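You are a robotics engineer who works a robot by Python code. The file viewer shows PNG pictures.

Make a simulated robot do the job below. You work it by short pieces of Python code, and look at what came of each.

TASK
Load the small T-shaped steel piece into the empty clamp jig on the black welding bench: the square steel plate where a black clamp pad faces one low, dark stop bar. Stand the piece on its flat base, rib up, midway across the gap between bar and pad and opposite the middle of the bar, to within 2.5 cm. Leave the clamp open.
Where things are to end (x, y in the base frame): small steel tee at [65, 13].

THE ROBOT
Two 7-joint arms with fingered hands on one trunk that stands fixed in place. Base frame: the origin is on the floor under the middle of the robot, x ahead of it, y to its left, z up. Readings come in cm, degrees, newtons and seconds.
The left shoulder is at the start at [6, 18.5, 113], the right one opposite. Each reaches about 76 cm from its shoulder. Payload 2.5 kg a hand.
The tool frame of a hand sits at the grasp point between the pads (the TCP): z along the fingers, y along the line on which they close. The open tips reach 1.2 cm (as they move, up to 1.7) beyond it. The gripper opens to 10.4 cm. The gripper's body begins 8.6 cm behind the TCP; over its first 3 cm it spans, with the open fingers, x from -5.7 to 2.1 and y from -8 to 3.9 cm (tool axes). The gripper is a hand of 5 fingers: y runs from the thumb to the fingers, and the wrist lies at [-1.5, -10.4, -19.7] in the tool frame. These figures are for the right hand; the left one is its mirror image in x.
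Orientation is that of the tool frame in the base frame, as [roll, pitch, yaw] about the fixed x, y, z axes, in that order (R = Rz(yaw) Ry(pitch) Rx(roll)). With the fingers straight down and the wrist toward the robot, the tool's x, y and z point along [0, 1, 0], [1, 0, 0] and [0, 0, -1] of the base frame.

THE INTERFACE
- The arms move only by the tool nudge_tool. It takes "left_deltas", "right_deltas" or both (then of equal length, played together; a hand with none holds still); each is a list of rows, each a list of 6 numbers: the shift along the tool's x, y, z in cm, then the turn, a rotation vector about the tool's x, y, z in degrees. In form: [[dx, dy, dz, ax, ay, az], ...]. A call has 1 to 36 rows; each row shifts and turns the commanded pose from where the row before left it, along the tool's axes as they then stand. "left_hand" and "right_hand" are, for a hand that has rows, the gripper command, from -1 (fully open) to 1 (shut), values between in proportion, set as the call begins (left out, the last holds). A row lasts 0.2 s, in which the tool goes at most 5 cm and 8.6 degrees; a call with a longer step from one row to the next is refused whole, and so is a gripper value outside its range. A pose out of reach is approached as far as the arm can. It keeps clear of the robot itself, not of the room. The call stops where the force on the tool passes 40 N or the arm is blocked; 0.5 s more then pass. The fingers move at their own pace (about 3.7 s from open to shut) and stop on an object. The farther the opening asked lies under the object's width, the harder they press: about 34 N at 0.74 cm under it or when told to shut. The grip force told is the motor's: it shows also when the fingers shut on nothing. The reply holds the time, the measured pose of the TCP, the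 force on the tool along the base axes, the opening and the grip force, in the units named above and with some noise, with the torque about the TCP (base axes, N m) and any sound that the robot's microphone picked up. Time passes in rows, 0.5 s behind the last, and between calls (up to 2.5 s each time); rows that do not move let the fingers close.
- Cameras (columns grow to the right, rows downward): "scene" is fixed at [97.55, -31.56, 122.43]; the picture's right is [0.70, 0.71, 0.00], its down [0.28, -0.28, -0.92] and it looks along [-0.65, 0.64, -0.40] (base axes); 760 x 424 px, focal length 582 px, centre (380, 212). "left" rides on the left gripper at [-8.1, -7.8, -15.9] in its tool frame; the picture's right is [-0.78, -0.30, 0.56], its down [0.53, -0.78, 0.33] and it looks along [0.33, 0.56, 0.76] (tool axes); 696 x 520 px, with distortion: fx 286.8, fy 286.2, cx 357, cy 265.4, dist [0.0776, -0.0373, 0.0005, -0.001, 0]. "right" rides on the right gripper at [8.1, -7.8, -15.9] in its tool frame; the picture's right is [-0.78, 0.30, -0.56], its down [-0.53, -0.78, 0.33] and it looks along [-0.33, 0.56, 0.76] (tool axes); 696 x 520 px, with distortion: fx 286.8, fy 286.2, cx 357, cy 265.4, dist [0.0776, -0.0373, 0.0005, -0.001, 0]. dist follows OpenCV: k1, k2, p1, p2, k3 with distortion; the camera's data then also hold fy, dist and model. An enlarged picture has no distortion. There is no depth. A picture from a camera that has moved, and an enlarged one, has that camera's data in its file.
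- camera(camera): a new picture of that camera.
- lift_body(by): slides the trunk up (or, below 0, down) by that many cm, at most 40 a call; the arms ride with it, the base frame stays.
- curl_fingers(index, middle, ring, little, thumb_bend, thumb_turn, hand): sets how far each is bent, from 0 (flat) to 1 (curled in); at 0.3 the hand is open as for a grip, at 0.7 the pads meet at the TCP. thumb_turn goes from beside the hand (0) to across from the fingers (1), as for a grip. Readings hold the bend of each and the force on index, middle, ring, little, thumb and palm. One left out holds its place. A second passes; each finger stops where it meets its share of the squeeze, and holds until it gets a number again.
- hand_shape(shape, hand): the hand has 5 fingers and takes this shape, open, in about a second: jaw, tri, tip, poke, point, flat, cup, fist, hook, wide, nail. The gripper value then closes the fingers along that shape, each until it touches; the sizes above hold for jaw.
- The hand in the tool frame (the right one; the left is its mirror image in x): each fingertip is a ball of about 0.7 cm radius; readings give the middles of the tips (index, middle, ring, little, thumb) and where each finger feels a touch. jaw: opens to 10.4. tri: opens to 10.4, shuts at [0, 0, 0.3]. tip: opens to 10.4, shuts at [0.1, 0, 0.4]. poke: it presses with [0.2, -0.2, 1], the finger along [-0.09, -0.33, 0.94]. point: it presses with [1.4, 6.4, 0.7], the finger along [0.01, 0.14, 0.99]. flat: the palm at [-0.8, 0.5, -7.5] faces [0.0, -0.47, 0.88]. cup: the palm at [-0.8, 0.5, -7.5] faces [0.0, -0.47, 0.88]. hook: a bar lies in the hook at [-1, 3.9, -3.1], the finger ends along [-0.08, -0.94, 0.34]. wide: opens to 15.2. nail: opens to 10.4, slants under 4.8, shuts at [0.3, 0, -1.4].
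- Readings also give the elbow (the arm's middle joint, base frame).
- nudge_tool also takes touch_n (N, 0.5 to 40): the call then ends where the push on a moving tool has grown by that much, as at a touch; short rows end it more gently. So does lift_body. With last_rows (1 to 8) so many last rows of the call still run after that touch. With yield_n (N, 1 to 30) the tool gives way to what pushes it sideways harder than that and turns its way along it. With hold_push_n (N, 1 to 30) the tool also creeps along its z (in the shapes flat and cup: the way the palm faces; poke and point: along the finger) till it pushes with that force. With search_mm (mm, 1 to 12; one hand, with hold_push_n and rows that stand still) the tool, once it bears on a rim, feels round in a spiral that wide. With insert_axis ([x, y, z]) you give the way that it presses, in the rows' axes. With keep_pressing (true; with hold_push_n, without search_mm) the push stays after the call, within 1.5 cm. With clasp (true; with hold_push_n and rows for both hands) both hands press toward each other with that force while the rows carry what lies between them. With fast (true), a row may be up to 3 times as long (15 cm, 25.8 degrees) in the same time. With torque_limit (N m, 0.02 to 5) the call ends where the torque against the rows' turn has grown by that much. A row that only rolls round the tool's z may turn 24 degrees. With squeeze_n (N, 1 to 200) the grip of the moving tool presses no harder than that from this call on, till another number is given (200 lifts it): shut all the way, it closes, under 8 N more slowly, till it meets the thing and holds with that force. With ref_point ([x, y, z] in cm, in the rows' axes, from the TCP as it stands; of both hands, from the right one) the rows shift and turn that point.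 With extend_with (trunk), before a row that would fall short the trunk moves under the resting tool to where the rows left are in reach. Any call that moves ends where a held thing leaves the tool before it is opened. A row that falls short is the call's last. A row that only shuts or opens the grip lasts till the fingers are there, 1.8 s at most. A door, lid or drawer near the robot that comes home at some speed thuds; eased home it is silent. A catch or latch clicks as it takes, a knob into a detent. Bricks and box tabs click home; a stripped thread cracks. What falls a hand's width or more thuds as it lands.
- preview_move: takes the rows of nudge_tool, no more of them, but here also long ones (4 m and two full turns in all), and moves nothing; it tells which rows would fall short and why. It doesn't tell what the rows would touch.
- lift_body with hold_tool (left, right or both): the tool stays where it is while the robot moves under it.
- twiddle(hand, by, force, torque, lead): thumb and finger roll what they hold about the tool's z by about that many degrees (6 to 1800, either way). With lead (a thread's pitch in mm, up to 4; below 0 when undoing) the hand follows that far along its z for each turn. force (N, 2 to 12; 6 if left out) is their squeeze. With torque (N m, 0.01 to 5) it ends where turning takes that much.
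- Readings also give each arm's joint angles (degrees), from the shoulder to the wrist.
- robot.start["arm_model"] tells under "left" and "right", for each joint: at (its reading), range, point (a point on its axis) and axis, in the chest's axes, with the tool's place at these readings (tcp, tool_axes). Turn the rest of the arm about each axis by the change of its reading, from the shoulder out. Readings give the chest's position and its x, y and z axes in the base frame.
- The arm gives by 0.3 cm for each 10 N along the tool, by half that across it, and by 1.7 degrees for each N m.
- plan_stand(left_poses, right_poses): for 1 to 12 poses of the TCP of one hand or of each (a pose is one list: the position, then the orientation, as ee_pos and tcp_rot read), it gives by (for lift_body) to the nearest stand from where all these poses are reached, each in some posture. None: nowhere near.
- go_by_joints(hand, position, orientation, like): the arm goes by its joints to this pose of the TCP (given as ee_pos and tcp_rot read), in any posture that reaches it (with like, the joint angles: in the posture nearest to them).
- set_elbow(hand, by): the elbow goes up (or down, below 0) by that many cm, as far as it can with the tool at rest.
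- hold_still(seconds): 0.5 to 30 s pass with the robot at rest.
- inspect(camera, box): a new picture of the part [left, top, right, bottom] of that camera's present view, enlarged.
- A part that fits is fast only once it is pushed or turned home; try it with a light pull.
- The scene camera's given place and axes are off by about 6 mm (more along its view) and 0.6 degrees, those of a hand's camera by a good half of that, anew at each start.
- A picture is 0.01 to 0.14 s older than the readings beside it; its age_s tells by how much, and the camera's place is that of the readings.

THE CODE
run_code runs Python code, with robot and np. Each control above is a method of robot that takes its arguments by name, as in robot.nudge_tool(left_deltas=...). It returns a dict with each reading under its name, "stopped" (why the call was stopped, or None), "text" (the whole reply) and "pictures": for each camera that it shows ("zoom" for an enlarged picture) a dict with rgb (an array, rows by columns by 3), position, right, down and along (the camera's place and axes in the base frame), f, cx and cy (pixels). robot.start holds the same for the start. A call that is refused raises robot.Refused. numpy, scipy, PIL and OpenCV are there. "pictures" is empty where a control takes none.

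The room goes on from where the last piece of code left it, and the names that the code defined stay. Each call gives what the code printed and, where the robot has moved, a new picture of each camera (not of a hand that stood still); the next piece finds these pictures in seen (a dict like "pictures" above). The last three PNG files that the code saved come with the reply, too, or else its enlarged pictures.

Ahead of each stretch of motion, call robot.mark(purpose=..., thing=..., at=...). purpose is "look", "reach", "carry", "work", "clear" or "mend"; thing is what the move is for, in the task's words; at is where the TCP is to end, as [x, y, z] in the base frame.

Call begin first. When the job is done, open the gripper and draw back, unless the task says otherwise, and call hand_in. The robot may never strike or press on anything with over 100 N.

Request:
begin()

```text
The code runs in /workdir/runs/start0.
t: 0.0
left_ee_pos: [40.05, 34.86, 104.32]
left_tcp_rot: [-180.0, -0.1, 90.0]
left_force: [0.0, 0.7, 0.9]
left_ft_torque: [0.02, 0.0, 0.01]
left_grip_width: 10.36
left_grasp_force: 0.0
left_shape: jaw
left_bend: [0.3, 0.3, 0.3, 0.3, 0.3, 0.97]
left_finger forces: [0.0, 0.0, 0.0, 0.0, 0.0, 0.0]
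left_fingertips: [[-0.64, 5.78, 0.3], [1.11, 5.91, 0.46], [2.79, 6.03, 0.06], [4.3, 5.67, -1.91], [0.03, -5.97, 0.13]]
left_joint angles: [29.0, 71.5, 8.7, 115.7, 73.5, -98.0, 21.8]
left_elbow: [11.64, 44.22, 106.78]
right_ee_pos: [52.47, -7.5, 107.61]
right_tcp_rot: [-180.0, 0.0, 90.1]
right_force: [-0.3, -0.3, 0.1]
right_ft_torque: [0.0, 0.04, 0.0]
right_grip_width: 10.37
right_grasp_force: 0.0
right_shape: jaw
right_bend: [0.3, 0.3, 0.3, 0.3, 0.3, 0.97]
right_finger forces: [0.0, 0.0, 0.0, 0.0, 0.0, 0.0]
right_fingertips: [[0.6, 5.85, 0.3], [-1.03, 5.86, 0.42], [-2.92, 5.86, 0.08], [-4.31, 5.72, -1.96], [0.07, -5.88, 0.23]]
right_joint angles: [96.7, 28.5, -69.0, 91.1, -116.3, 95.3, -123.6]
right_elbow: [30.38, -29.56, 116.59]
trunk travel left (down, up): [-52.5, 41.5]
chest position: [-0.02, -0.05, 113.11]
chest axes: [[1.0, 0.0002, 0.0], [-0.0002, 1.0, 0.0], [0.0, 0.0, 1.0]]
at 0 s; pictures: scene, right, left
```

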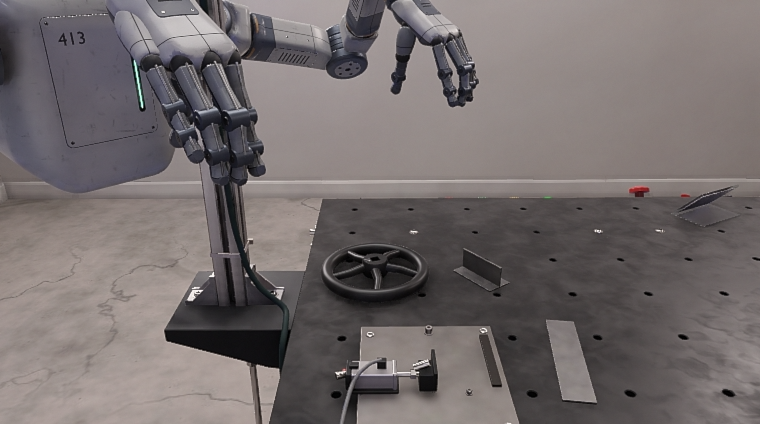

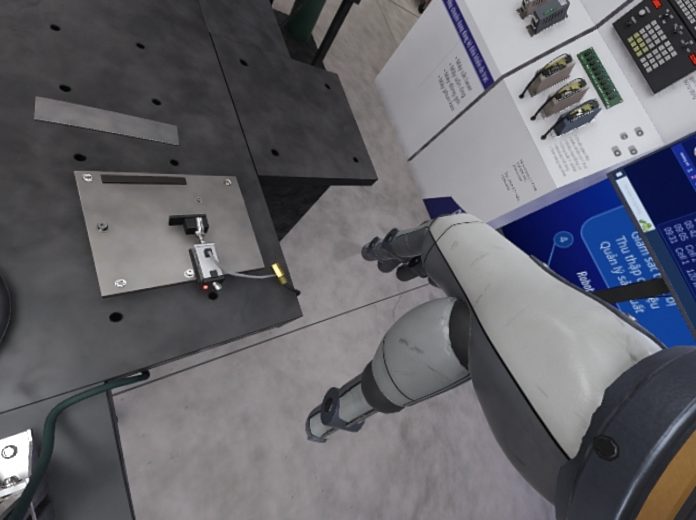

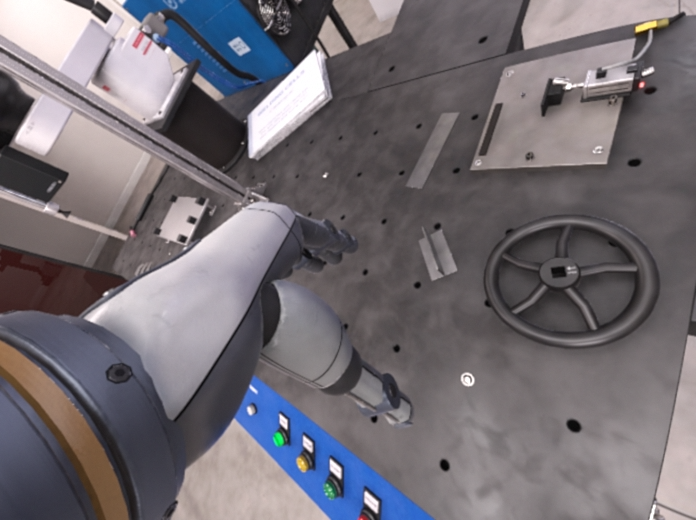

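```python
from PIL import Image
S=robot.start
print(S.keys())
for k,p in S['pictures'].items():
    print(k,{a:(np.round(b,4).tolist() if a not in('rgb','model') else None) for a,b in p.items()})
print(S['arm_model'])
z1=robot.inspect(camera='scene',box=[430,230,530,305])
z2=robot.inspect(camera='scene',box=[320,305,540,424])
z3=robot.inspect(camera='left',box=[390,205,490,295])
```

```text
dict_keys(['stopped', 'text', 't', 'left_ee_pos', 'left_tcp_rot', 'left_force', 'left_ft_torque', 'left_grip_width', 'left_grasp_force', 'left_shape', 'left_bend', 'left_finger forces', 'left_fingertips', 'left_joint angles', 'left_elbow', 'right_ee_pos', 'right_tcp_rot', 'right_force', 'right_ft_torque', 'right_grip_width', 'right_grasp_force', 'right_shape', 'right_bend', 'right_finger forces', 'right_fingertips', 'right_joint angles', 'right_elbow', 'trunk travel left (down, up)', 'chest position', 'chest axes', 'pictures', 'arm_model'])
scene {'position': [97.55, -31.56, 122.43], 'right': [0.7036, 0.7106, 0.0], 'down': [0.2841, -0.2813, -0.9166], 'along': [-0.6513, 0.6449, -0.3999], 'f': 582.5, 'cx': 380.0, 'cy': 212.0, 'age_s': 0.07, 'rgb': None}
right {'position': [44.8, 0.43, 123.44], 'right': [0.2978, -0.7761, 0.5559], 'down': [-0.7757, -0.5361, -0.3329], 'along': [0.5563, -0.3322, -0.7618], 'f': 286.8, 'cx': 357.0, 'cy': 265.4, 'fy': 286.2, 'dist': [0.0776, -0.0373, 0.0005, -0.001, 0.0], 'model': None, 'age_s': 0.033, 'rgb': None}
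left {'position': [32.36, 26.76, 120.23], 'right': [-0.2965, -0.7759, -0.5568], 'down': [-0.7764, 0.5353, -0.3326], 'along': [0.5561, 0.3337, -0.7612], 'f': 286.8, 'cx': 357.0, 'cy': 265.4, 'fy': 286.2, 'dist': [0.0776, -0.0373, 0.0005, -0.001, 0.0], 'model': None, 'age_s': 0.039, 'rgb': None}
{'left': {'at': [28.96, 71.5, 8.65, 115.66, 73.46, -97.98, 21.8], 'range': [[-66.0, 170.0], [-23.0, 147.0], [-147.0, 147.0], [2.0, 144.0], [-164.0, 164.0], [-115.0, 115.0], [-172.0, 172.0]], 'point': [[6.0, 12.62, 0.0], [6.0, 18.5, 0.0], [7.25, 26.18, -2.25], [11.74, 44.2, -6.29], [18.12, 42.89, -0.74], [29.63, 36.39, 11.0], [32.94, 36.39, 6.61]], 'axis': [[0.0, -1.0, 0.0], [0.8749, 0.0, 0.4842], [-0.1537, -0.9483, 0.2777], [0.5856, -0.3137, -0.7474], [-0.6509, 0.3676, -0.6643], [-0.2964, -0.9286, -0.2234], [-0.6018, 0.0, 0.7986]], 'slides': [False, False, False, False, False, False, False], 'tcp': [40.08, 34.89, -8.72], 'tool_axes': [[-0.0002, 1.0, -0.0002], [1.0, 0.0002, 0.0], [0.0, -0.0002, -1.0]]}, 'right': {'at': [96.69, 28.48, -69.02, 91.08, -116.31, 95.31, -123.61], 'range': [[-66.0, 170.0], [-23.0, 147.0], [-147.0, 147.0], [2.0, 144.0], [-164.0, 164.0], [-115.0, 115.0], [-172.0, 172.0]], 'point': [[6.0, -12.62, 0.0], [6.0, -18.5, 0.0], [13.07, -22.36, 0.83], [30.37, -29.73, 3.58], [35.33, -23.76, 7.17], [42.11, -9.09, 14.34], [45.42, -9.09, 9.95]], 'axis': [[0.0, -1.0, 0.0], [0.1165, 0.0, -0.9932], [0.873, -0.4769, 0.1024], [-0.2784, -0.3148, 0.9074], [0.3839, 0.8295, 0.4055], [-0.6658, 0.553, -0.5009], [0.6015, 0.0007, -0.7988]], 'slides': [False, False, False, False, False, False, False], 'tcp': [52.55, -7.58, -5.38], 'tool_axes': [[-0.0009, 1.0, 0.0001], [1.0, 0.0009, -0.0003], [-0.0003, 0.0001, -1.0]]}}
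at 0 s; pictures: 002_zoom.png, 003_zoom.png, 004_zoom.png
```

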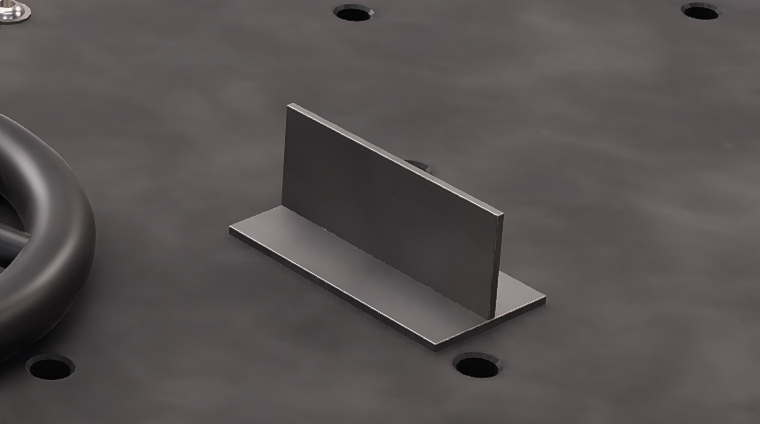

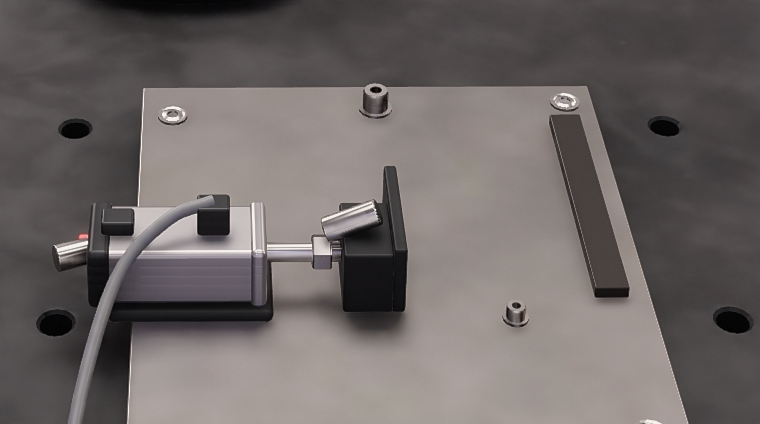

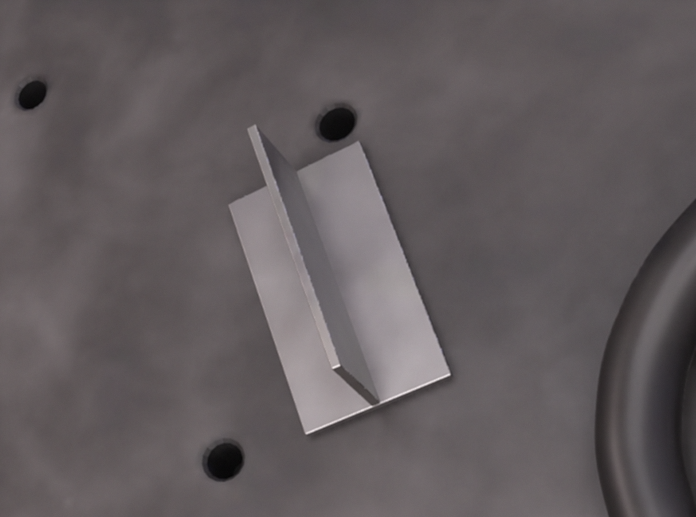

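```python
z4=robot.inspect(camera='left',box=[455,25,675,190])
z5=robot.inspect(camera='right',box=[60,150,280,315])
for z in (z1,z2,z3,z4,z5):
    p=z['pictures']['zoom']; print({a:(np.round(b,4).tolist() if a not in('rgb','model') else None) for a,b in p.items()}, p['rgb'].shape)
```

```text
{'position': [97.55, -31.56, 122.43], 'right': [0.7036, 0.7106, 0.0], 'down': [0.2841, -0.2813, -0.9166], 'along': [-0.6513, 0.6449, -0.3999], 'f': 3292.9, 'cx': -185.3, 'cy': -101.8, 'age_s': 0.07, 'rgb': None} (424, 760, 3)
{'position': [97.55, -31.56, 122.43], 'right': [0.7036, 0.7106, 0.0], 'down': [0.2841, -0.2813, -0.9166], 'along': [-0.6513, 0.6449, -0.3999], 'f': 2012.2, 'cx': 207.3, 'cy': -308.4, 'age_s': 0.07, 'rgb': None} (424, 760, 3)
{'position': [32.36, 26.76, 120.23], 'right': [-0.2965, -0.7759, -0.5568], 'down': [-0.7764, 0.5353, -0.3326], 'along': [0.5561, 0.3337, -0.7612], 'f': 1649.1, 'cx': -123.9, 'cy': 346.9, 'age_s': 0.039, 'rgb': None} (517, 696, 3)
{'position': [32.36, 26.76, 120.23], 'right': [-0.2965, -0.7759, -0.5568], 'down': [-0.7764, 0.5353, -0.3326], 'along': [0.5561, 0.3337, -0.7612], 'f': 894.2, 'cx': -291.8, 'cy': 744.7, 'age_s': 0.039, 'rgb': None} (517, 696, 3)
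{'position': [44.8, 0.43, 123.44], 'right': [0.2978, -0.7761, 0.5559], 'down': [-0.7757, -0.5361, -0.3329], 'along': [0.5563, -0.3322, -0.7618], 'f': 909.1, 'cx': 919.3, 'cy': 361.0, 'age_s': 0.033, 'rgb': None} (517, 696, 3)
at 0 s; pictures: 005_zoom.png, 006_zoom.png
```

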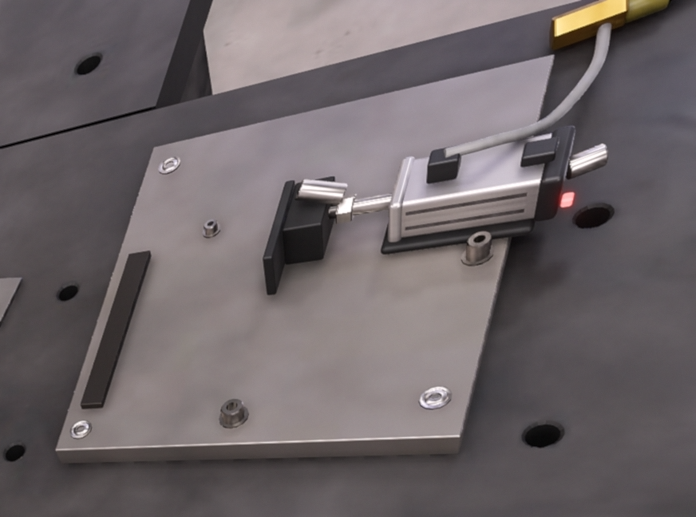

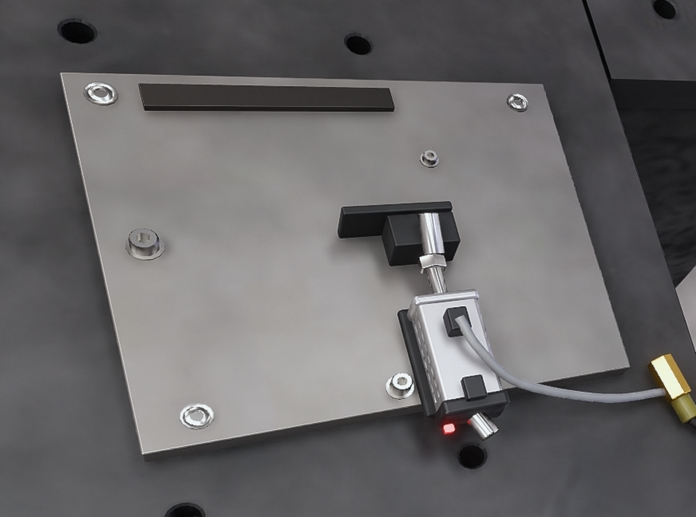

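```python
def ray(p,uv):
    d=np.array(p['along'])+np.array(p['right'])*(uv[0]-p['cx'])/p['f']+np.array(p['down'])*(uv[1]-p['cy'])/p['f']
    return np.array(p['position'],float),d/np.linalg.norm(d)
def tri(obs):
    A=np.zeros((3,3));b=np.zeros(3);rs=[]
    for p,uv in obs:
        o,d=ray(p,uv);M=np.eye(3)-np.outer(d,d);A+=M;b+=M@o;rs.append((o,M))
    X=np.linalg.solve(A,b)
    return X,[round(float(np.linalg.norm(M@(X-o))),2) for o,M in rs]
def onz(p,uv,z):
    o,d=ray(p,uv);return o+d*(z-o[2])/d[2]
Z1,Z2,Z3,Z4,Z5=[z['pictures']['zoom'] for z in (z1,z2,z3,z4,z5)]
pts={
'rib top far(-x)':[(Z1,(290,104)),(Z3,(336,366))],
'rib top near':[(Z1,(500,213)),(Z3,(252,127))],
'base A':[(Z1,(229,226)),(Z3,(450,374))],
'base B':[(Z1,(436,345)),(Z3,(359,142))],
'base C':[(Z1,(546,296)),(Z3,(229,205))],
'plate c1':[(Z2,(143,88)),(Z4,(460,436)),(Z5,(141,454))],
'plate c2':[(Z2,(587,86)),(Z4,(56,450)),(Z5,(61,72))],
'plate c3':[(Z4,(154,147)),(Z5,(543,84))],
'plate c4':[(Z4,(554,55)),(Z5,(629,367))],
'bolt1':[(Z2,(172,114)),(Z4,(434,397)),(Z5,(196,415))],
'bolt2':[(Z2,(564,100)),(Z4,(81,429)),(Z5,(100,93))],
'pin big':[(Z2,(375,89)),(Z4,(233,406)),(Z5,(143,237))],
'pin small':[(Z2,(516,305)),(Z4,(210,223)),(Z5,(429,155))],
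'bar a':[(Z2,(550,115)),(Z4,(103,403)),(Z5,(143,106))],
'bar b':[(Z2,(579,115)),(Z4,(81,404)),(Z5,(139,83))],
'bar c':[(Z2,(595,289)),(Z4,(150,251)),(Z5,(395,107))],
'bar d':[(Z2,(629,289)),(Z4,(129,253)),(Z5,(390,88))],
'pad top1':[(Z2,(390,167)),(Z4,(268,260)),(Z5,(342,210))],
'pad top2':[(Z2,(401,251)),(Z4,(290,181)),(Z5,(452,205))],
}
P={}
for k,o in pts.items():
    X,r=tri(o);P[k]=X;print(k,np.round(X,2),r)
```

```text
rib top far(-x) [51.32 31.82 82.7 ] [0.03, 0.03]
rib top near [58.7  30.61 82.79] [0.08, 0.08]
base A [51.   29.87 79.67] [0.06, 0.06]
base B [58.41 28.67 79.71] [0.11, 0.11]
base C [59.02 32.6  79.74] [0.08, 0.08]
plate c1 [52.59  9.4  80.67] [0.36, 0.46, 0.49]
plate c2 [63.91 20.63 80.78] [0.3, 0.44, 0.49]
plate c3 [75.92  7.5  81.95] [0.06, 0.06]
plate c4 [64.9  -3.46 81.89] [0.03, 0.03]
bolt1 [54.63  8.91 80.81] [0.33, 0.45, 0.47]
bolt2 [63.94 19.19 80.92] [0.31, 0.45, 0.5]
pin big [59.39 14.21 81.59] [0.33, 0.46, 0.48]
pin small [69.52  8.96 81.28] [0.31, 0.48, 0.46]
bar a [64.3  17.78 81.16] [0.33, 0.49, 0.51]
bar b [65.05 18.5  81.19] [0.31, 0.46, 0.5]
bar c [70.73 11.41 81.13] [0.27, 0.45, 0.42]
bar d [71.47 12.1  81.17] [0.29, 0.46, 0.44]
pad top1 [63.93  9.59 83.05] [0.31, 0.47, 0.42]
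pad top2 [66.89  6.6  83.1 ] [0.3, 0.44, 0.38]
at 0 s; pictures: none, as the robot has not moved
```

```python
from scipy.optimize import least_squares
from scipy.spatial.transform import Rotation as Rot
camid={id(Z1):0,id(Z2):0,id(Z3):1,id(Z4):1,id(Z5):2}
def corr(p,c):
    # c: 6 params in camera frame
    R=np.array([p['right'],p['down'],p['along']]).T
    q=dict(p);q['position']=np.array(p['position'])+R@c[:3]
    R2=R@Rot.from_rotvec(np.radians(c[3:])).as_matrix()
    q['right'],q['down'],q['along']=R2.T
    return q
def proj(p,X):
    d=np.array(X)-np.array(p['position']);z=d@np.array(p['along'])
    return np.array([p['cx']+p['f']*(d@np.array(p['right']))/z,p['cy']+p['f']*(d@np.array(p['down']))/z])
def BA(pts,groups):
    names=list(pts);X0=np.array([tri(pts[k])[0] for k in names])
    sig=np.array([[.5,.5,.8,.45,.45,.45],[.25]*3+[.25]*3,[.25]*3+[.25]*3])
    def res(x):
        C=x[:18].reshape(3,6);X=x[18:].reshape(-1,3);r=list((C/sig).ravel())
        for k,Xk in zip(names,X):
            for p,uv in pts[k]:
                r+=list((proj(corr(p,C[camid[id(p)]]),Xk)-uv)/1.5)
        for g in groups:
            zz=np.array([X[names.index(k),2] for k in g]);r+=list((zz-zz.mean())/0.02)
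        return np.array(r)
    s=least_squares(res,np.r_[np.zeros(18),X0.ravel()],loss='soft_l1')
    cov=np.linalg.inv(s.jac.T@s.jac);sd=np.sqrt(np.diag(cov))[18:].reshape(-1,3)
    return s.x[:18].reshape(3,6),dict(zip(names,s.x[18:].reshape(-1,3))),dict(zip(names,sd)),s.cost
groups=[['plate c1','plate c2','plate c3','plate c4'],['bar a','bar b','bar c','bar d'],['base A','base B','base C'],['rib top far(-x)','rib top near'],['bolt1','bolt2']]
C,P,SD,cost=BA(pts,groups)
print(np.round(C,2),cost)
for k in P: print(k,np.round(P[k],2),np.round(SD[k],2))

def Rof(rpy): return Rot.from_euler('xyz',rpy,degrees=True).as_matrix()
def toolR(yaw,tilt):
    y=np.array([np.cos(np.radians(yaw)),np.sin(np.radians(yaw)),0]);z=np.array([0,0,-1.]);x=np.cross(y,z)
    return np.array([x,y,z]).T@Rot.from_rotvec([0,-np.radians(tilt),0]).as_matrix()
def rpy(R): return Rot.from_matrix(R).as_euler('xyz',degrees=True)
for tilt in (0,10,15,20):
    poses=[list(p)+list(rpy(toolR(y,tilt))) for p,y in (([55,31.2,89],80.7),([55,31.2,81.6],80.7),([65.2,12.7,89],45),([65.2,12.7,82.6],45))]
    print(tilt,np.round(toolR(80.7,tilt)[:,2],2),robot.plan_stand(left_poses=[[float(v) for v in p] for p in poses])['text'])
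```

```text
[[-0.51 -0.25  0.34  0.31  0.26  0.41]
 [-0.1   0.14 -0.05 -0.06 -0.16 -0.17]
 [ 0.09 -0.08  0.35  0.04  0.18 -0.01]] 6.299836741141672
rib top far(-x) [50.97 31.95 83.29] [0.27 0.31 0.47]
rib top near [58.29 30.78 83.29] [0.31 0.31 0.47]
base A [50.64 30.01 80.26] [0.27 0.31 0.5 ]
base B [58.   28.84 80.25] [0.31 0.3  0.5 ]
base C [58.62 32.75 80.26] [0.31 0.33 0.5 ]
plate c1 [52.53  9.36 81.21] [0.27 0.24 0.47]
plate c2 [63.76 20.52 81.21] [0.34 0.27 0.47]
plate c3 [76.83  7.39 81.21] [0.45 0.27 0.47]
plate c4 [65.57 -3.76 81.21] [0.35 0.29 0.47]
bolt1 [54.55  8.88 81.34] [0.27 0.24 0.47]
bolt2 [63.78 19.09 81.34] [0.33 0.26 0.47]
pin big [59.27 14.14 82.07] [0.3  0.24 0.46]
pin small [69.3   8.92 81.73] [0.37 0.25 0.46]
bar a [64.14 17.7  81.6 ] [0.34 0.26 0.47]
bar b [64.88 18.41 81.6 ] [0.34 0.26 0.47]
bar c [70.49 11.35 81.59] [0.38 0.25 0.47]
bar d [71.23 12.05 81.6 ] [0.38 0.25 0.47]
pad top1 [63.76  9.55 83.53] [0.33 0.24 0.45]
pad top2 [66.68  6.59 83.58] [0.35 0.25 0.44]
0 [ 0.  0. -1.] by: None
10 [ 0.17 -0.03 -0.98] by: -10.0
15 [ 0.26 -0.04 -0.97] by: -10.0
20 [ 0.34 -0.06 -0.94] by: -10.0
at 0 s; pictures: scene
```

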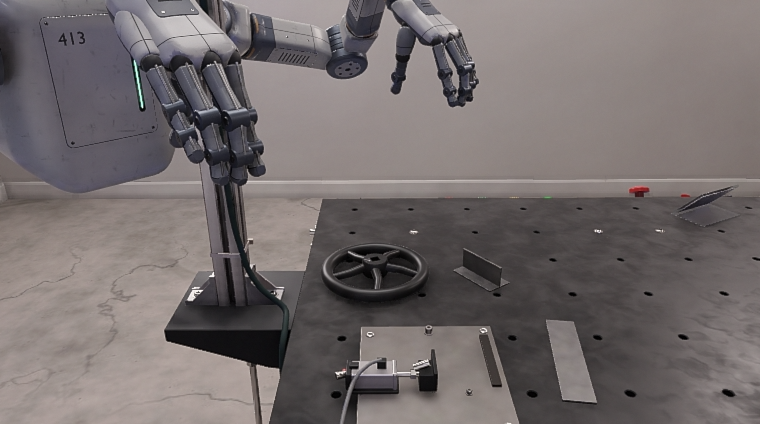

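```python
from scipy.spatial.transform import Slerp
def rows_from(poses):
    out=[]
    for (p0,R0),(p1,R1) in zip(poses[:-1],poses[1:]):
        out.append([float(v) for v in np.r_[R0.T@(np.array(p1)-np.array(p0)),Rot.from_matrix(R0.T@R1).as_rotvec(degrees=True)]])
    return out
def seg(a,b,n,ease=True):
    sl=Slerp([0,1],Rot.from_matrix([a[1],b[1]]));o=[]
    for i in range(1,n+1):
        s=i/n
        if ease: s=0.5*s+0.5*s*s*(3-2*s)
        o.append((np.array(a[0])*(1-s)+np.array(b[0])*s,sl(min(s,1)).as_matrix()))
    return o
cur=(np.array(S['left_ee_pos']),Rof(S['left_tcp_rot']))
for tilt in (10,15,20,25):
    A=(np.array([54.6,31.4,90]),toolR(80.9,tilt));B=(np.array([54.6,31.4,82]),toolR(80.9,tilt))
    Cc=(np.array([65.2,12.5,89]),toolR(45,tilt));D=(np.array([65.2,12.5,83.2]),toolR(45,tilt))
    path=[cur]+seg(cur,A,12,False)+seg(A,B,2,False)+seg(B,A,2,False)+seg(A,Cc,6,False)+seg(Cc,D,3,False)
    r=robot.preview_move(left_deltas=rows_from(path));print(tilt,r['text'])
```

```text
10 every row is in reach
left fingertips at the last pose, as now bent (base frame): [[69.8, 16.1, 83.1], [68.7, 17.4, 82.7], [67.5, 18.7, 82.8], [66.0, 19.7, 84.4], [61.1, 8.3, 83.1]]
15 every row is in reach
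left fingertips at the last pose, as now bent (base frame): [[69.8, 16.1, 83.1], [68.7, 17.3, 82.6], [67.6, 18.7, 82.5], [66.0, 19.8, 83.9], [61.1, 8.3, 83.0]]
20 every row is in reach
left fingertips at the last pose, as now bent (base frame): [[69.8, 16.1, 83.2], [68.8, 17.3, 82.5], [67.6, 18.6, 82.3], [66.0, 19.8, 83.6], [61.1, 8.3, 83.1]]
25 every row is in reach
left fingertips at the last pose, as now bent (base frame): [[69.8, 16.1, 83.2], [68.8, 17.3, 82.4], [67.7, 18.5, 82.0], [65.9, 19.9, 83.1], [61.1, 8.3, 83.1]]
at 0 s; pictures: scene
```

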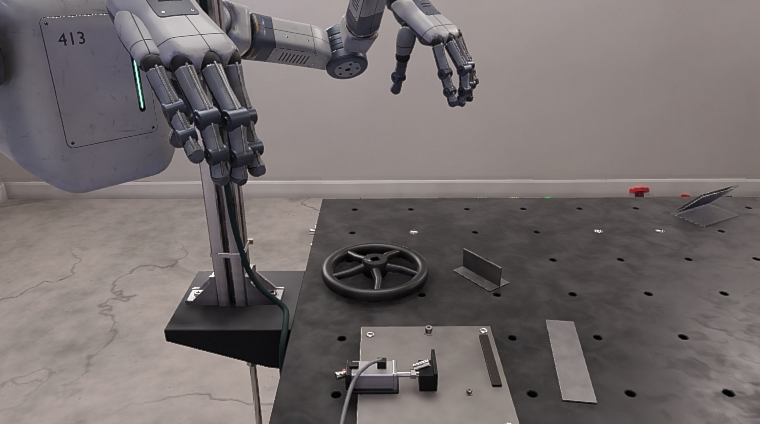

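```python
sc=corr(S['pictures']['scene'],C[0])
for n,uv,z in (('post base',(232,305),80),('wheel c',(376,260),83),('wheel r',(428,272),81.5),('wheel far',(376,244),82),('sign',(700,218),80)):
    print(n,np.round(onz(sc,uv,z),1))
z6=robot.inspect(camera='scene',box=[100,0,400,200])
z7=robot.inspect(camera='left',box=[0,0,360,270])
```

```text
post base [35.1  1.8 80. ]
wheel c [43.8 20.6 83. ]
wheel r [49.8 25.2 81.5]
wheel far [38.7 25.6 82. ]
sign [70.  76.4 80. ]
at 0 s; pictures: 017_zoom.png, 018_zoom.png
```

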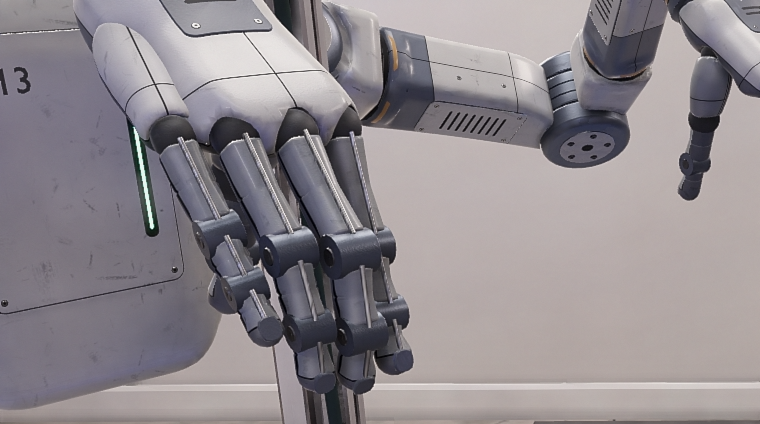

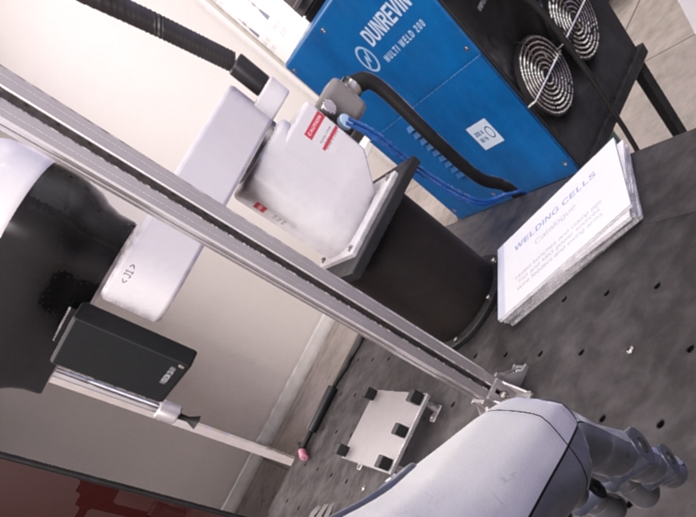

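```python
TILT=13
A=(np.array([54.4,31.4,88.0]),toolR(80.9,TILT))
robot.mark(purpose='reach',thing='small steel tee',at=[54.4,31.4,82.2])
r=robot.hand_shape(shape='tri',hand='left')
print(r['left_fingertips'],r['left_bend'])
cur=(np.array(r['left_ee_pos']),Rof(r['left_tcp_rot']))
r=robot.nudge_tool(left_deltas=rows_from([cur]+seg(cur,A,14)),left_hand=0.25)
print(r['text'])
rA=r
```

```text
[[-0.78, 5.81, 0.32], [0.87, 5.89, 0.39], [2.49, -0.72, -5.02], [3.55, -0.97, -5.52], [0.03, -5.97, 0.13]] [0.31, 0.3, 0.92, 0.92, 0.3, 0.97]
t: 4.1
left_ee_pos: [54.37, 31.39, 88.01]
left_tcp_rot: [180.0, 12.8, 171.0]
left_force: [-0.4, 0.3, -0.1]
left_ft_torque: [0.01, -0.05, 0.0]
left_grip_width: 3.61
left_grasp_force: 0.0
left_shape: tri
left_bend: [0.55, 0.55, 0.95, 0.96, 0.56, 1.0]
left_finger forces: [0.0, 0.1, 0.0, 0.1, 0.1, 0.0]
left_fingertips: [[-0.85, 2.64, 0.35], [0.88, 2.65, 0.39], [2.52, -0.75, -5.49], [3.63, -0.82, -6.09], [0.01, -2.77, 0.37]]
left_joint angles: [46.3, 30.5, -30.6, 85.4, 5.5, -108.0, 95.8]
left_elbow: [24.46, 31.12, 97.73]
right_ee_pos: [52.48, -7.49, 107.6]
right_tcp_rot: [-180.0, 0.0, 90.1]
right_force: [0.7, 0.7, 0.4]
right_ft_torque: [-0.02, 0.01, -0.01]
right_grip_width: 10.37
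right_grasp_force: 0.0
right_shape: jaw
right_bend: [0.3, 0.3, 0.3, 0.3, 0.3, 0.97]
right_finger forces: [0.0, 0.0, 0.1, 0.0, 0.2, 0.0]
right_fingertips: [[0.6, 5.85, 0.3], [-1.03, 5.86, 0.42], [-2.92, 5.86, 0.08], [-4.31, 5.72, -1.96], [0.07, -5.88, 0.23]]
right_joint angles: [96.7, 28.5, -69.0, 91.1, -116.3, 95.3, -123.6]
right_elbow: [30.38, -29.56, 116.59]
left joints allow a turn about the tool's z of: [180.0, -70.0]
trunk travel left (down, up): [-52.5, 41.5]
chest position: [-0.01, -0.05, 113.11]
chest axes: [[1.0, 0.0, -0.0001], [0.0, 1.0, 0.0001], [0.0001, -0.0001, 1.0]]
at 4 s; pictures: scene, left
```

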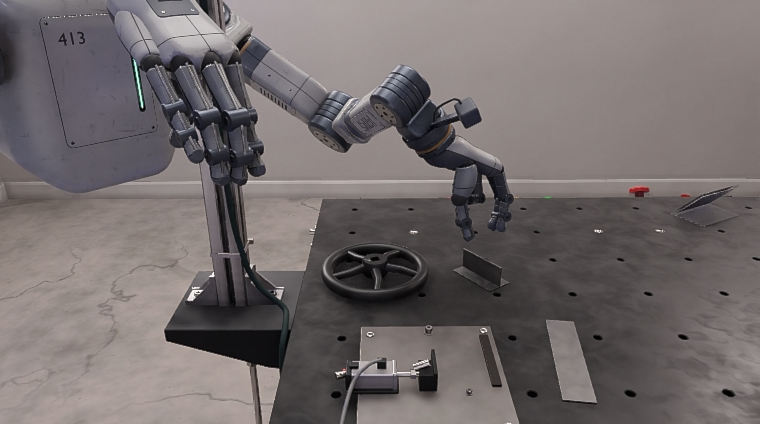

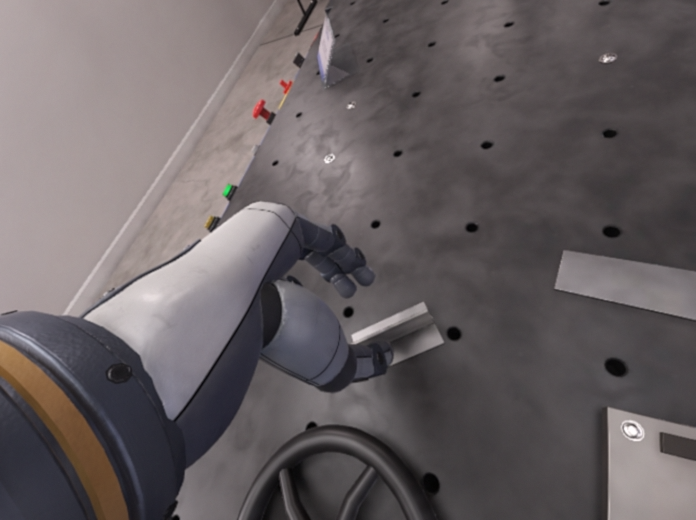

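```python
Z8=robot.inspect(camera='left',box=[320,260,470,385])['pictures']['zoom']
Z9=robot.inspect(camera='scene',box=[420,190,550,300])['pictures']['zoom']
Z10=robot.inspect(camera='left',box=[576,390,696,480])['pictures']['zoom']
for k in ['rib top far(-x)','rib top near','base A','base B','base C']:
    print(k,np.round(proj(corr(Z8,C[1]),P[k])),np.round(proj(Z8,P[k])))
for k in ['plate c2','bolt2','bar a','bar b']:
    print(k,np.round(proj(corr(Z10,C[1]),P[k])),np.round(proj(Z10,P[k])))
R=Rof(rA['left_tcp_rot'])
for t in rA['left_fingertips']:
    X=np.array(rA['left_ee_pos'])+R@t;print(np.round(X,2),np.round(proj(corr(Z9,C[0]),X)),np.round(proj(corr(Z8,C[1]),X)))
```

```text
rib top far(-x) [139. 387.] [132. 396.]
rib top near [487. 230.] [479. 239.]
base A [223. 505.] [217. 514.]
base B [556. 362.] [549. 370.]
base C [471. 192.] [465. 199.]
plate c2 [183. 128.] [173. 139.]
bolt2 [312. 259.] [302. 270.]
bar a [487. 384.] [478. 396.]
bar b [482. 272.] [472. 283.]
[55.68 33.86 87.86] [440. 138.] [212.  90.]
[54.02 34.13 87.43] [406. 133.] [137. 141.]
[50.62 31.22 92.81] [294.  -3.] [-160.  305.]
[49.41 31.34 93.14] [270. -20.] [-255.  342.]
[54.01 28.64 87.65] [318. 173.] [277. 413.]
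at 4 s; pictures: 022_zoom.png, 023_zoom.png, 024_zoom.png
```

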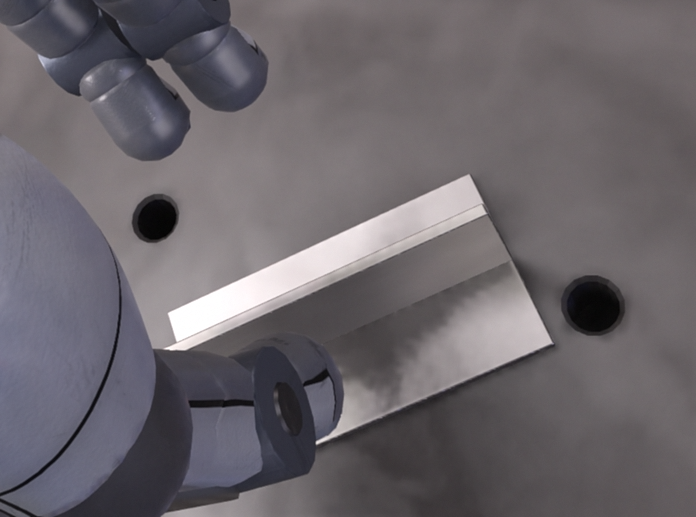

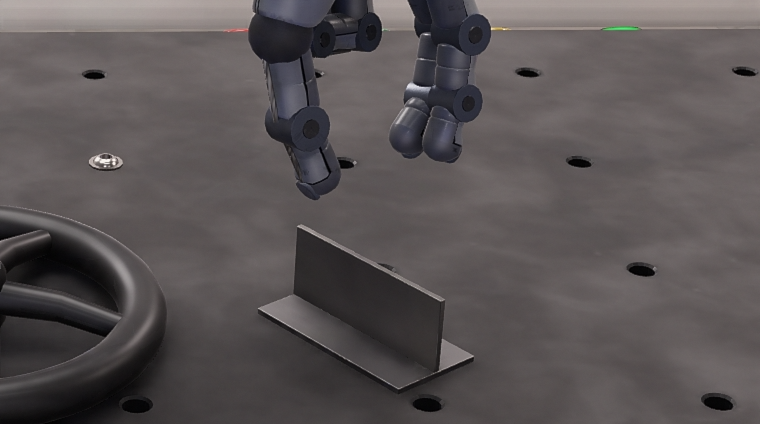

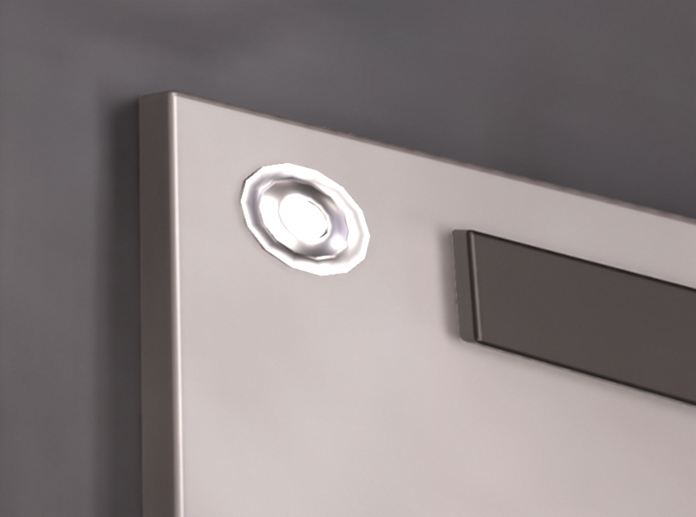

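```python
camid.update({id(Z8):1,id(Z10):1,id(Z9):0})
pts['rib top near'].append((Z8,(485,209)))
pts['base B'].append((Z8,(553,344)))
pts['base C'].append((Z8,(470,175)))
pts['plate c2'].append((Z10,(174,92)))
pts['bolt2'].append((Z10,(306,218)))
pts['bar a'].append((Z10,(477,342)))
pts['bar b'].append((Z10,(470,230)))
C,P,SD,cost=BA(pts,groups)
print(np.round(C,2),cost)
for k in P: print(k,np.round(P[k],2),np.round(SD[k],2))
for t in rA['left_fingertips']:
    X=np.array(rA['left_ee_pos'])+R@t;print(np.round(X,2),np.round(proj(corr(Z9,C[0]),X)),np.round(proj(corr(Z8,C[1]),X)))
ribc=(P['rib top near']+P['rib top far(-x)'])/2;d=P['rib top near']-P['rib top far(-x)'];print(ribc,np.degrees(np.arctan2(d[1],d[0])))
d=P['base B']-P['base A'];print((P['base A']+P['base C'])/2,np.degrees(np.arctan2(d[1],d[0])))
d=P['bar c']-P['bar a'];print(np.degrees(np.arctan2(d[1],d[0])))
```

```text
[[-0.34 -0.24  0.32  0.36  0.2   0.39]
 [-0.24  0.4  -0.05  0.   -0.18 -0.22]
 [ 0.01 -0.12  0.22  0.05  0.14 -0.01]] 7.632181957980518
rib top far(-x) [50.88 32.2  83.25] [0.08 0.06 0.3 ]
rib top near [58.23 31.03 83.25] [0.09 0.06 0.3 ]
base A [50.56 30.25 80.22] [0.08 0.07 0.31]
base B [57.93 29.08 80.21] [0.09 0.07 0.31]
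base C [58.55 32.99 80.22] [0.09 0.06 0.31]
plate c1 [52.47  9.55 81.16] [0.12 0.15 0.3 ]
plate c2 [63.72 20.74 81.16] [0.13 0.11 0.3 ]
plate c3 [76.85  7.58 81.16] [0.23 0.18 0.3 ]
plate c4 [65.56 -3.61 81.17] [0.2  0.23 0.3 ]
bolt1 [54.5   9.06 81.3 ] [0.13 0.15 0.3 ]
bolt2 [63.78 19.3  81.3 ] [0.13 0.11 0.3 ]
pin big [59.23 14.34 82.02] [0.13 0.13 0.3 ]
pin small [69.29  9.11 81.68] [0.17 0.16 0.29]
bar a [64.11 17.91 81.55] [0.13 0.12 0.29]
bar b [64.85 18.64 81.55] [0.14 0.12 0.29]
bar c [70.48 11.55 81.55] [0.17 0.15 0.29]
bar d [71.23 12.25 81.55] [0.18 0.15 0.29]
pad top1 [63.74  9.74 83.48] [0.15 0.15 0.29]
pad top2 [66.67  6.77 83.53] [0.17 0.17 0.29]
[55.68 33.86 87.86] [438. 140.] [221.  76.]
[54.02 34.13 87.43] [404. 135.] [145. 127.]
[50.62 31.22 92.81] [291.  -1.] [-148.  286.]
[49.41 31.34 93.14] [268. -18.] [-243.  322.]
[54.01 28.64 87.65] [315. 175.] [287. 397.]
[54.55904216 31.61196004 83.25317382] -9.031642380049236
[54.55885682 31.62094003 80.21981282] -9.054502810471106
-44.964316630072254
at 4 s; pictures: none, as the robot has not moved
```

```python
B=(np.array([54.35,31.65,82.25]),toolR(80.95,TILT))
robot.mark(purpose='reach',thing='small steel tee',at=[54.35,31.65,82.25])
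r=robot.nudge_tool(left_deltas=rows_from([A]+seg(A,B,7)),left_hand=0.55)
print(r['stopped'],r['left_ee_pos'],r['left_force'],r['left_grip_width'],r['left_finger forces'])
if r['stopped'] is None and np.linalg.norm(r['left_force'])<4:
    r=robot.nudge_tool(left_deltas=[[0]*6]*2,left_hand=1,squeeze_n=18)
print(r['text'])
rB=r
```

```text
None [54.23, 31.64, 82.17] [0.7, -0.1, 0.5] 2.32 [0.1, 0.1, 0.0, 0.0, 0.1, 0.0]
t: 7.5
left_ee_pos: [54.22, 31.65, 82.18]
left_tcp_rot: [-180.0, 12.8, 170.9]
left_force: [0.2, -0.1, -0.2]
left_mean force: [-0.08, -0.03, 0.2]
left_ft_torque: [0.03, -0.03, 0.01]
left_grip_width: 0.01
left_grasp_force: 17.6
left_shape: tri
left_bend: [0.7, 0.7, 0.97, 0.98, 0.7, 1.0]
left_finger forces: [8.3, 7.2, 0.1, 0.1, 15.4, 0.1]
left_fingertips: [[-0.89, 0.49, 0.41], [0.88, 0.56, 0.26], [2.5, -0.69, -5.76], [3.58, -0.82, -6.43], [0.0, -0.69, 0.2]]
left_touch: [[-0.94, -0.04, 0.42], [0.88, 0.07, 0.29], -, -, [0.0, -0.17, 0.31]]
left_joint angles: [40.7, 30.1, -32.4, 81.6, 4.2, -99.7, 100.1]
left_elbow: [23.06, 31.44, 96.39]
right_ee_pos: [52.47, -7.5, 107.61]
right_tcp_rot: [-180.0, 0.0, 90.1]
right_force: [-0.1, -1.0, 0.9]
right_mean force: [-0.03, 0.16, -0.02]
right_ft_torque: [-0.03, -0.01, 0.0]
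right_grip_width: 10.37
right_grasp_force: 0.2
right_shape: jaw
right_bend: [0.3, 0.3, 0.3, 0.3, 0.3, 0.97]
right_finger forces: [0.0, 0.0, 0.1, 0.1, 0.0, 0.1]
right_fingertips: [[0.6, 5.85, 0.3], [-1.03, 5.86, 0.42], [-2.92, 5.86, 0.08], [-4.31, 5.72, -1.96], [0.07, -5.88, 0.23]]
right_joint angles: [96.7, 28.5, -69.0, 91.1, -116.3, 95.3, -123.6]
right_elbow: [30.38, -29.56, 116.59]
left joints allow a turn about the tool's z of: [90.0, -60.0]
trunk travel left (down, up): [-52.5, 41.5]
chest position: [-0.02, -0.05, 113.11]
chest axes: [[1.0, 0.0, 0.0], [0.0, 1.0, 0.0], [0.0, 0.0, 1.0]]
at 7 s; pictures: scene, left
```

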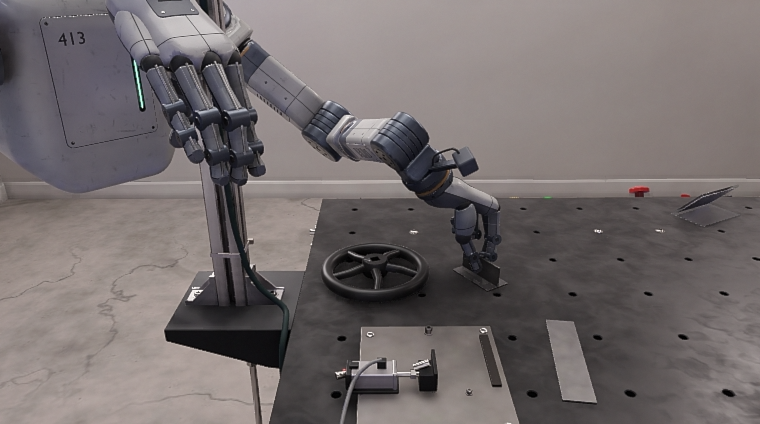

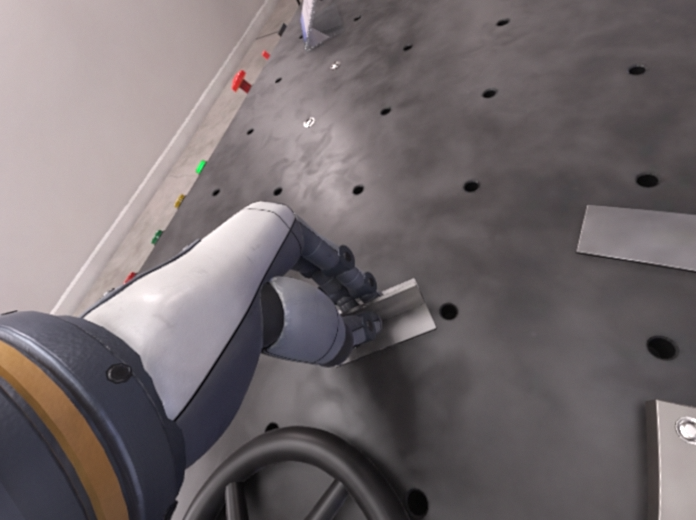

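```python
Z11=robot.inspect(camera='left',box=[320,260,470,385])['pictures']['zoom']
Z12=robot.inspect(camera='scene',box=[430,230,530,305])['pictures']['zoom']
for k in ['rib top far(-x)','rib top near','base A','base B','base C']:
    print(k,np.round(proj(corr(Z11,C[1]),P[k])),np.round(proj(corr(Z12,C[0]),P[k])))
u=np.array([1,1,0])/2**.5;v=np.array([1,-1,0])/2**.5
for k in ['bar a','bar b','bar c','bar d','pad top1','pad top2','pin small','pin big']:
    print(k,round(P[k]@u,2),round(P[k]@v,2))
for uv in [(406,311),(393,312),(597,297)]:
    X=onz(corr(Z2,C[0]),uv,81.16);print(uv,X@u,X@v)
```

```text
rib top far(-x) [ -3. 293.] [291. 104.]
rib top near [432.  85.] [500. 213.]
base A [111. 447.] [230. 226.]
base B [522. 263.] [435. 344.]
base C [422.  63.] [546. 296.]
bar a 58.0 32.67
bar b 59.04 32.68
bar c 58.0 41.67
bar d 59.03 41.7
pad top1 51.96 38.18
pad top2 51.93 42.36
pin small 55.44 42.55
pin big 52.03 31.74
(406, 311) 52.18727571894748 42.19998562373875
(393, 312) 51.7892652502375 42.24209350164987
(597, 297) 58.087391731315485 41.60675611777477
at 7 s; pictures: 028_zoom.png, 029_zoom.png
```

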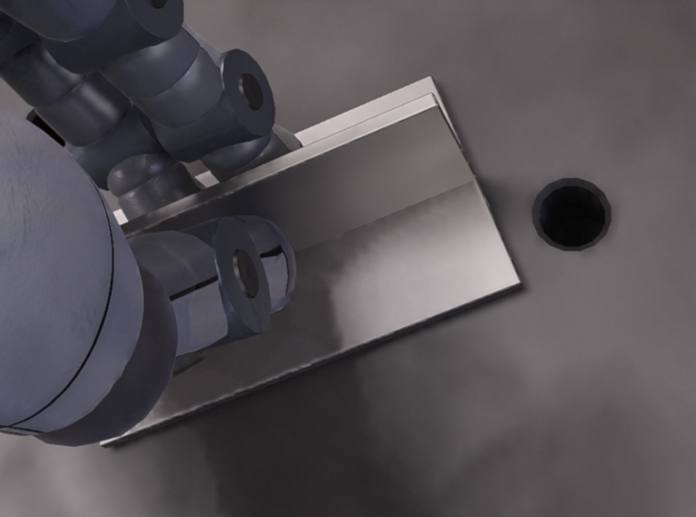

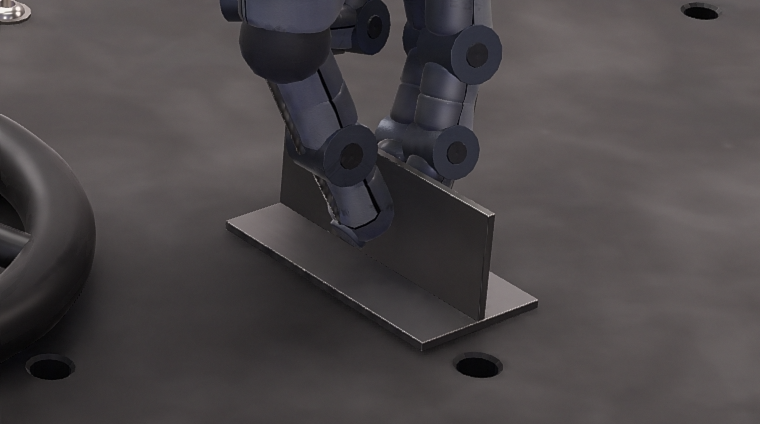

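```python
H=(np.array([65.05,12.9,87.0]),toolR(46,TILT))
def bez(a,b,c1,c2,n):
    sl=Slerp([0,1],Rot.from_matrix([a[1],b[1]]));o=[]
    for i in range(1,n+1):
        s=i/n;s=0.5*s+0.5*s*s*(3-2*s)
        p=(1-s)**3*a[0]+3*(1-s)**2*s*np.array(c1)+3*(1-s)*s*s*np.array(c2)+s**3*b[0]
        o.append((p,sl(min(1,s*s*(3-2*s))).as_matrix()))
    return o
path=[B]+bez(B,H,B[0]+[0,0,8],H[0]+[0,0,3],18)
rows=rows_from(path)
pv=robot.preview_move(left_deltas=rows);print(pv['text'])
if 'every row is in reach' in pv['text']:
    robot.mark(purpose='carry',thing='small steel tee',at=[65.05,12.9,83.4])
    r=robot.nudge_tool(left_deltas=rows)
    print(r['text']);rH=r
```

```text
every row is in reach
left fingertips at the last pose, as now bent (base frame): [[66.1, 12.5, 86.9], [64.9, 13.9, 86.6], [61.9, 15.0, 92.2], [60.9, 15.7, 92.5], [64.6, 12.3, 86.9]]
t: 11.6
left_ee_pos: [65.01, 12.99, 86.99]
left_tcp_rot: [-179.9, 13.1, 136.2]
left_force: [0.1, 0.3, 0.0]
left_ft_torque: [0.0, 0.02, -0.04]
left_grip_width: 0.01
left_grasp_force: 3.6
left_shape: tri
left_bend: [0.7, 0.71, 1.0, 1.0, 0.72, 1.0]
left_finger forces: [0.0, 0.0, 0.0, 0.1, 0.1, 0.0]
left_fingertips: [[-0.89, 0.31, 0.43], [0.88, 0.49, 0.36], [2.5, -0.64, -6.18], [3.76, -0.77, -6.76], [-0.03, -0.49, 0.19]]
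left_joint angles: [61.7, 7.5, -42.4, 54.6, 8.4, -81.5, 78.1]
left_elbow: [30.36, 20.56, 101.49]
right_ee_pos: [52.47, -7.5, 107.61]
right_tcp_rot: [-180.0, 0.0, 90.1]
right_force: [0.2, -0.3, -0.1]
right_ft_torque: [-0.02, -0.03, -0.01]
right_grip_width: 10.37
right_grasp_force: 0.0
right_shape: jaw
right_bend: [0.3, 0.3, 0.3, 0.3, 0.3, 0.97]
right_finger forces: [0.0, 0.1, 0.0, 0.1, 0.0, 0.0]
right_fingertips: [[0.6, 5.85, 0.3], [-1.03, 5.86, 0.42], [-2.92, 5.86, 0.08], [-4.31, 5.72, -1.96], [0.07, -5.88, 0.23]]
right_joint angles: [96.7, 28.5, -69.0, 91.1, -116.3, 95.3, -123.6]
right_elbow: [30.38, -29.56, 116.59]
left joints allow a turn about the tool's z of: [100.0, -20.0]
trunk travel left (down, up): [-52.5, 41.5]
chest position: [-0.02, -0.05, 113.13]
chest axes: [[1.0, 0.0, 0.0], [0.0, 1.0, 0.0], [0.0, 0.0, 1.0]]
at 12 s; pictures: scene, left
```

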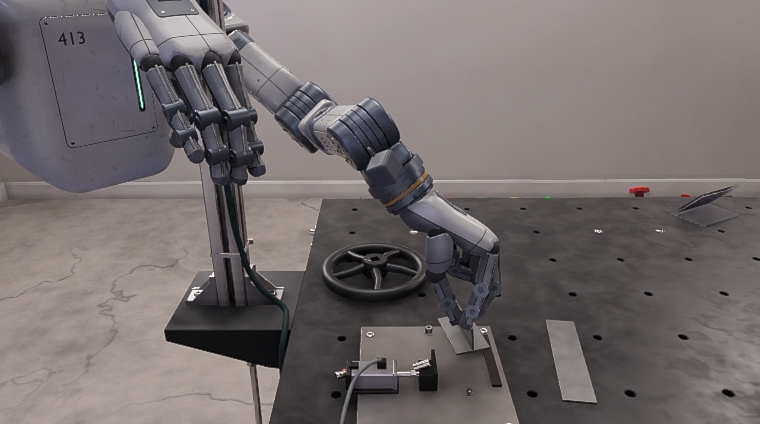

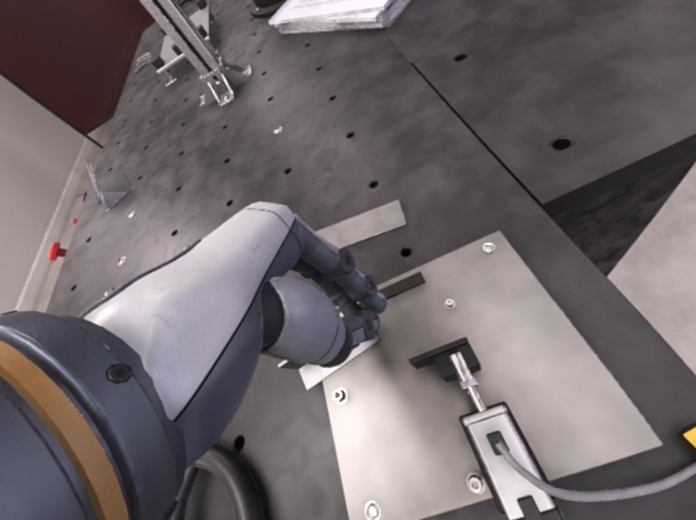

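```python
print(rH['stopped'])
Z13=robot.inspect(camera='left',box=[255,255,455,425])['pictures']['zoom']
Z14=robot.inspect(camera='scene',box=[410,295,530,375])['pictures']['zoom']
Z15=robot.inspect(camera='right',box=[20,120,220,270])['pictures']['zoom']
```

```text
None
at 12 s; pictures: 033_zoom.png, 034_zoom.png, 035_zoom.png
```

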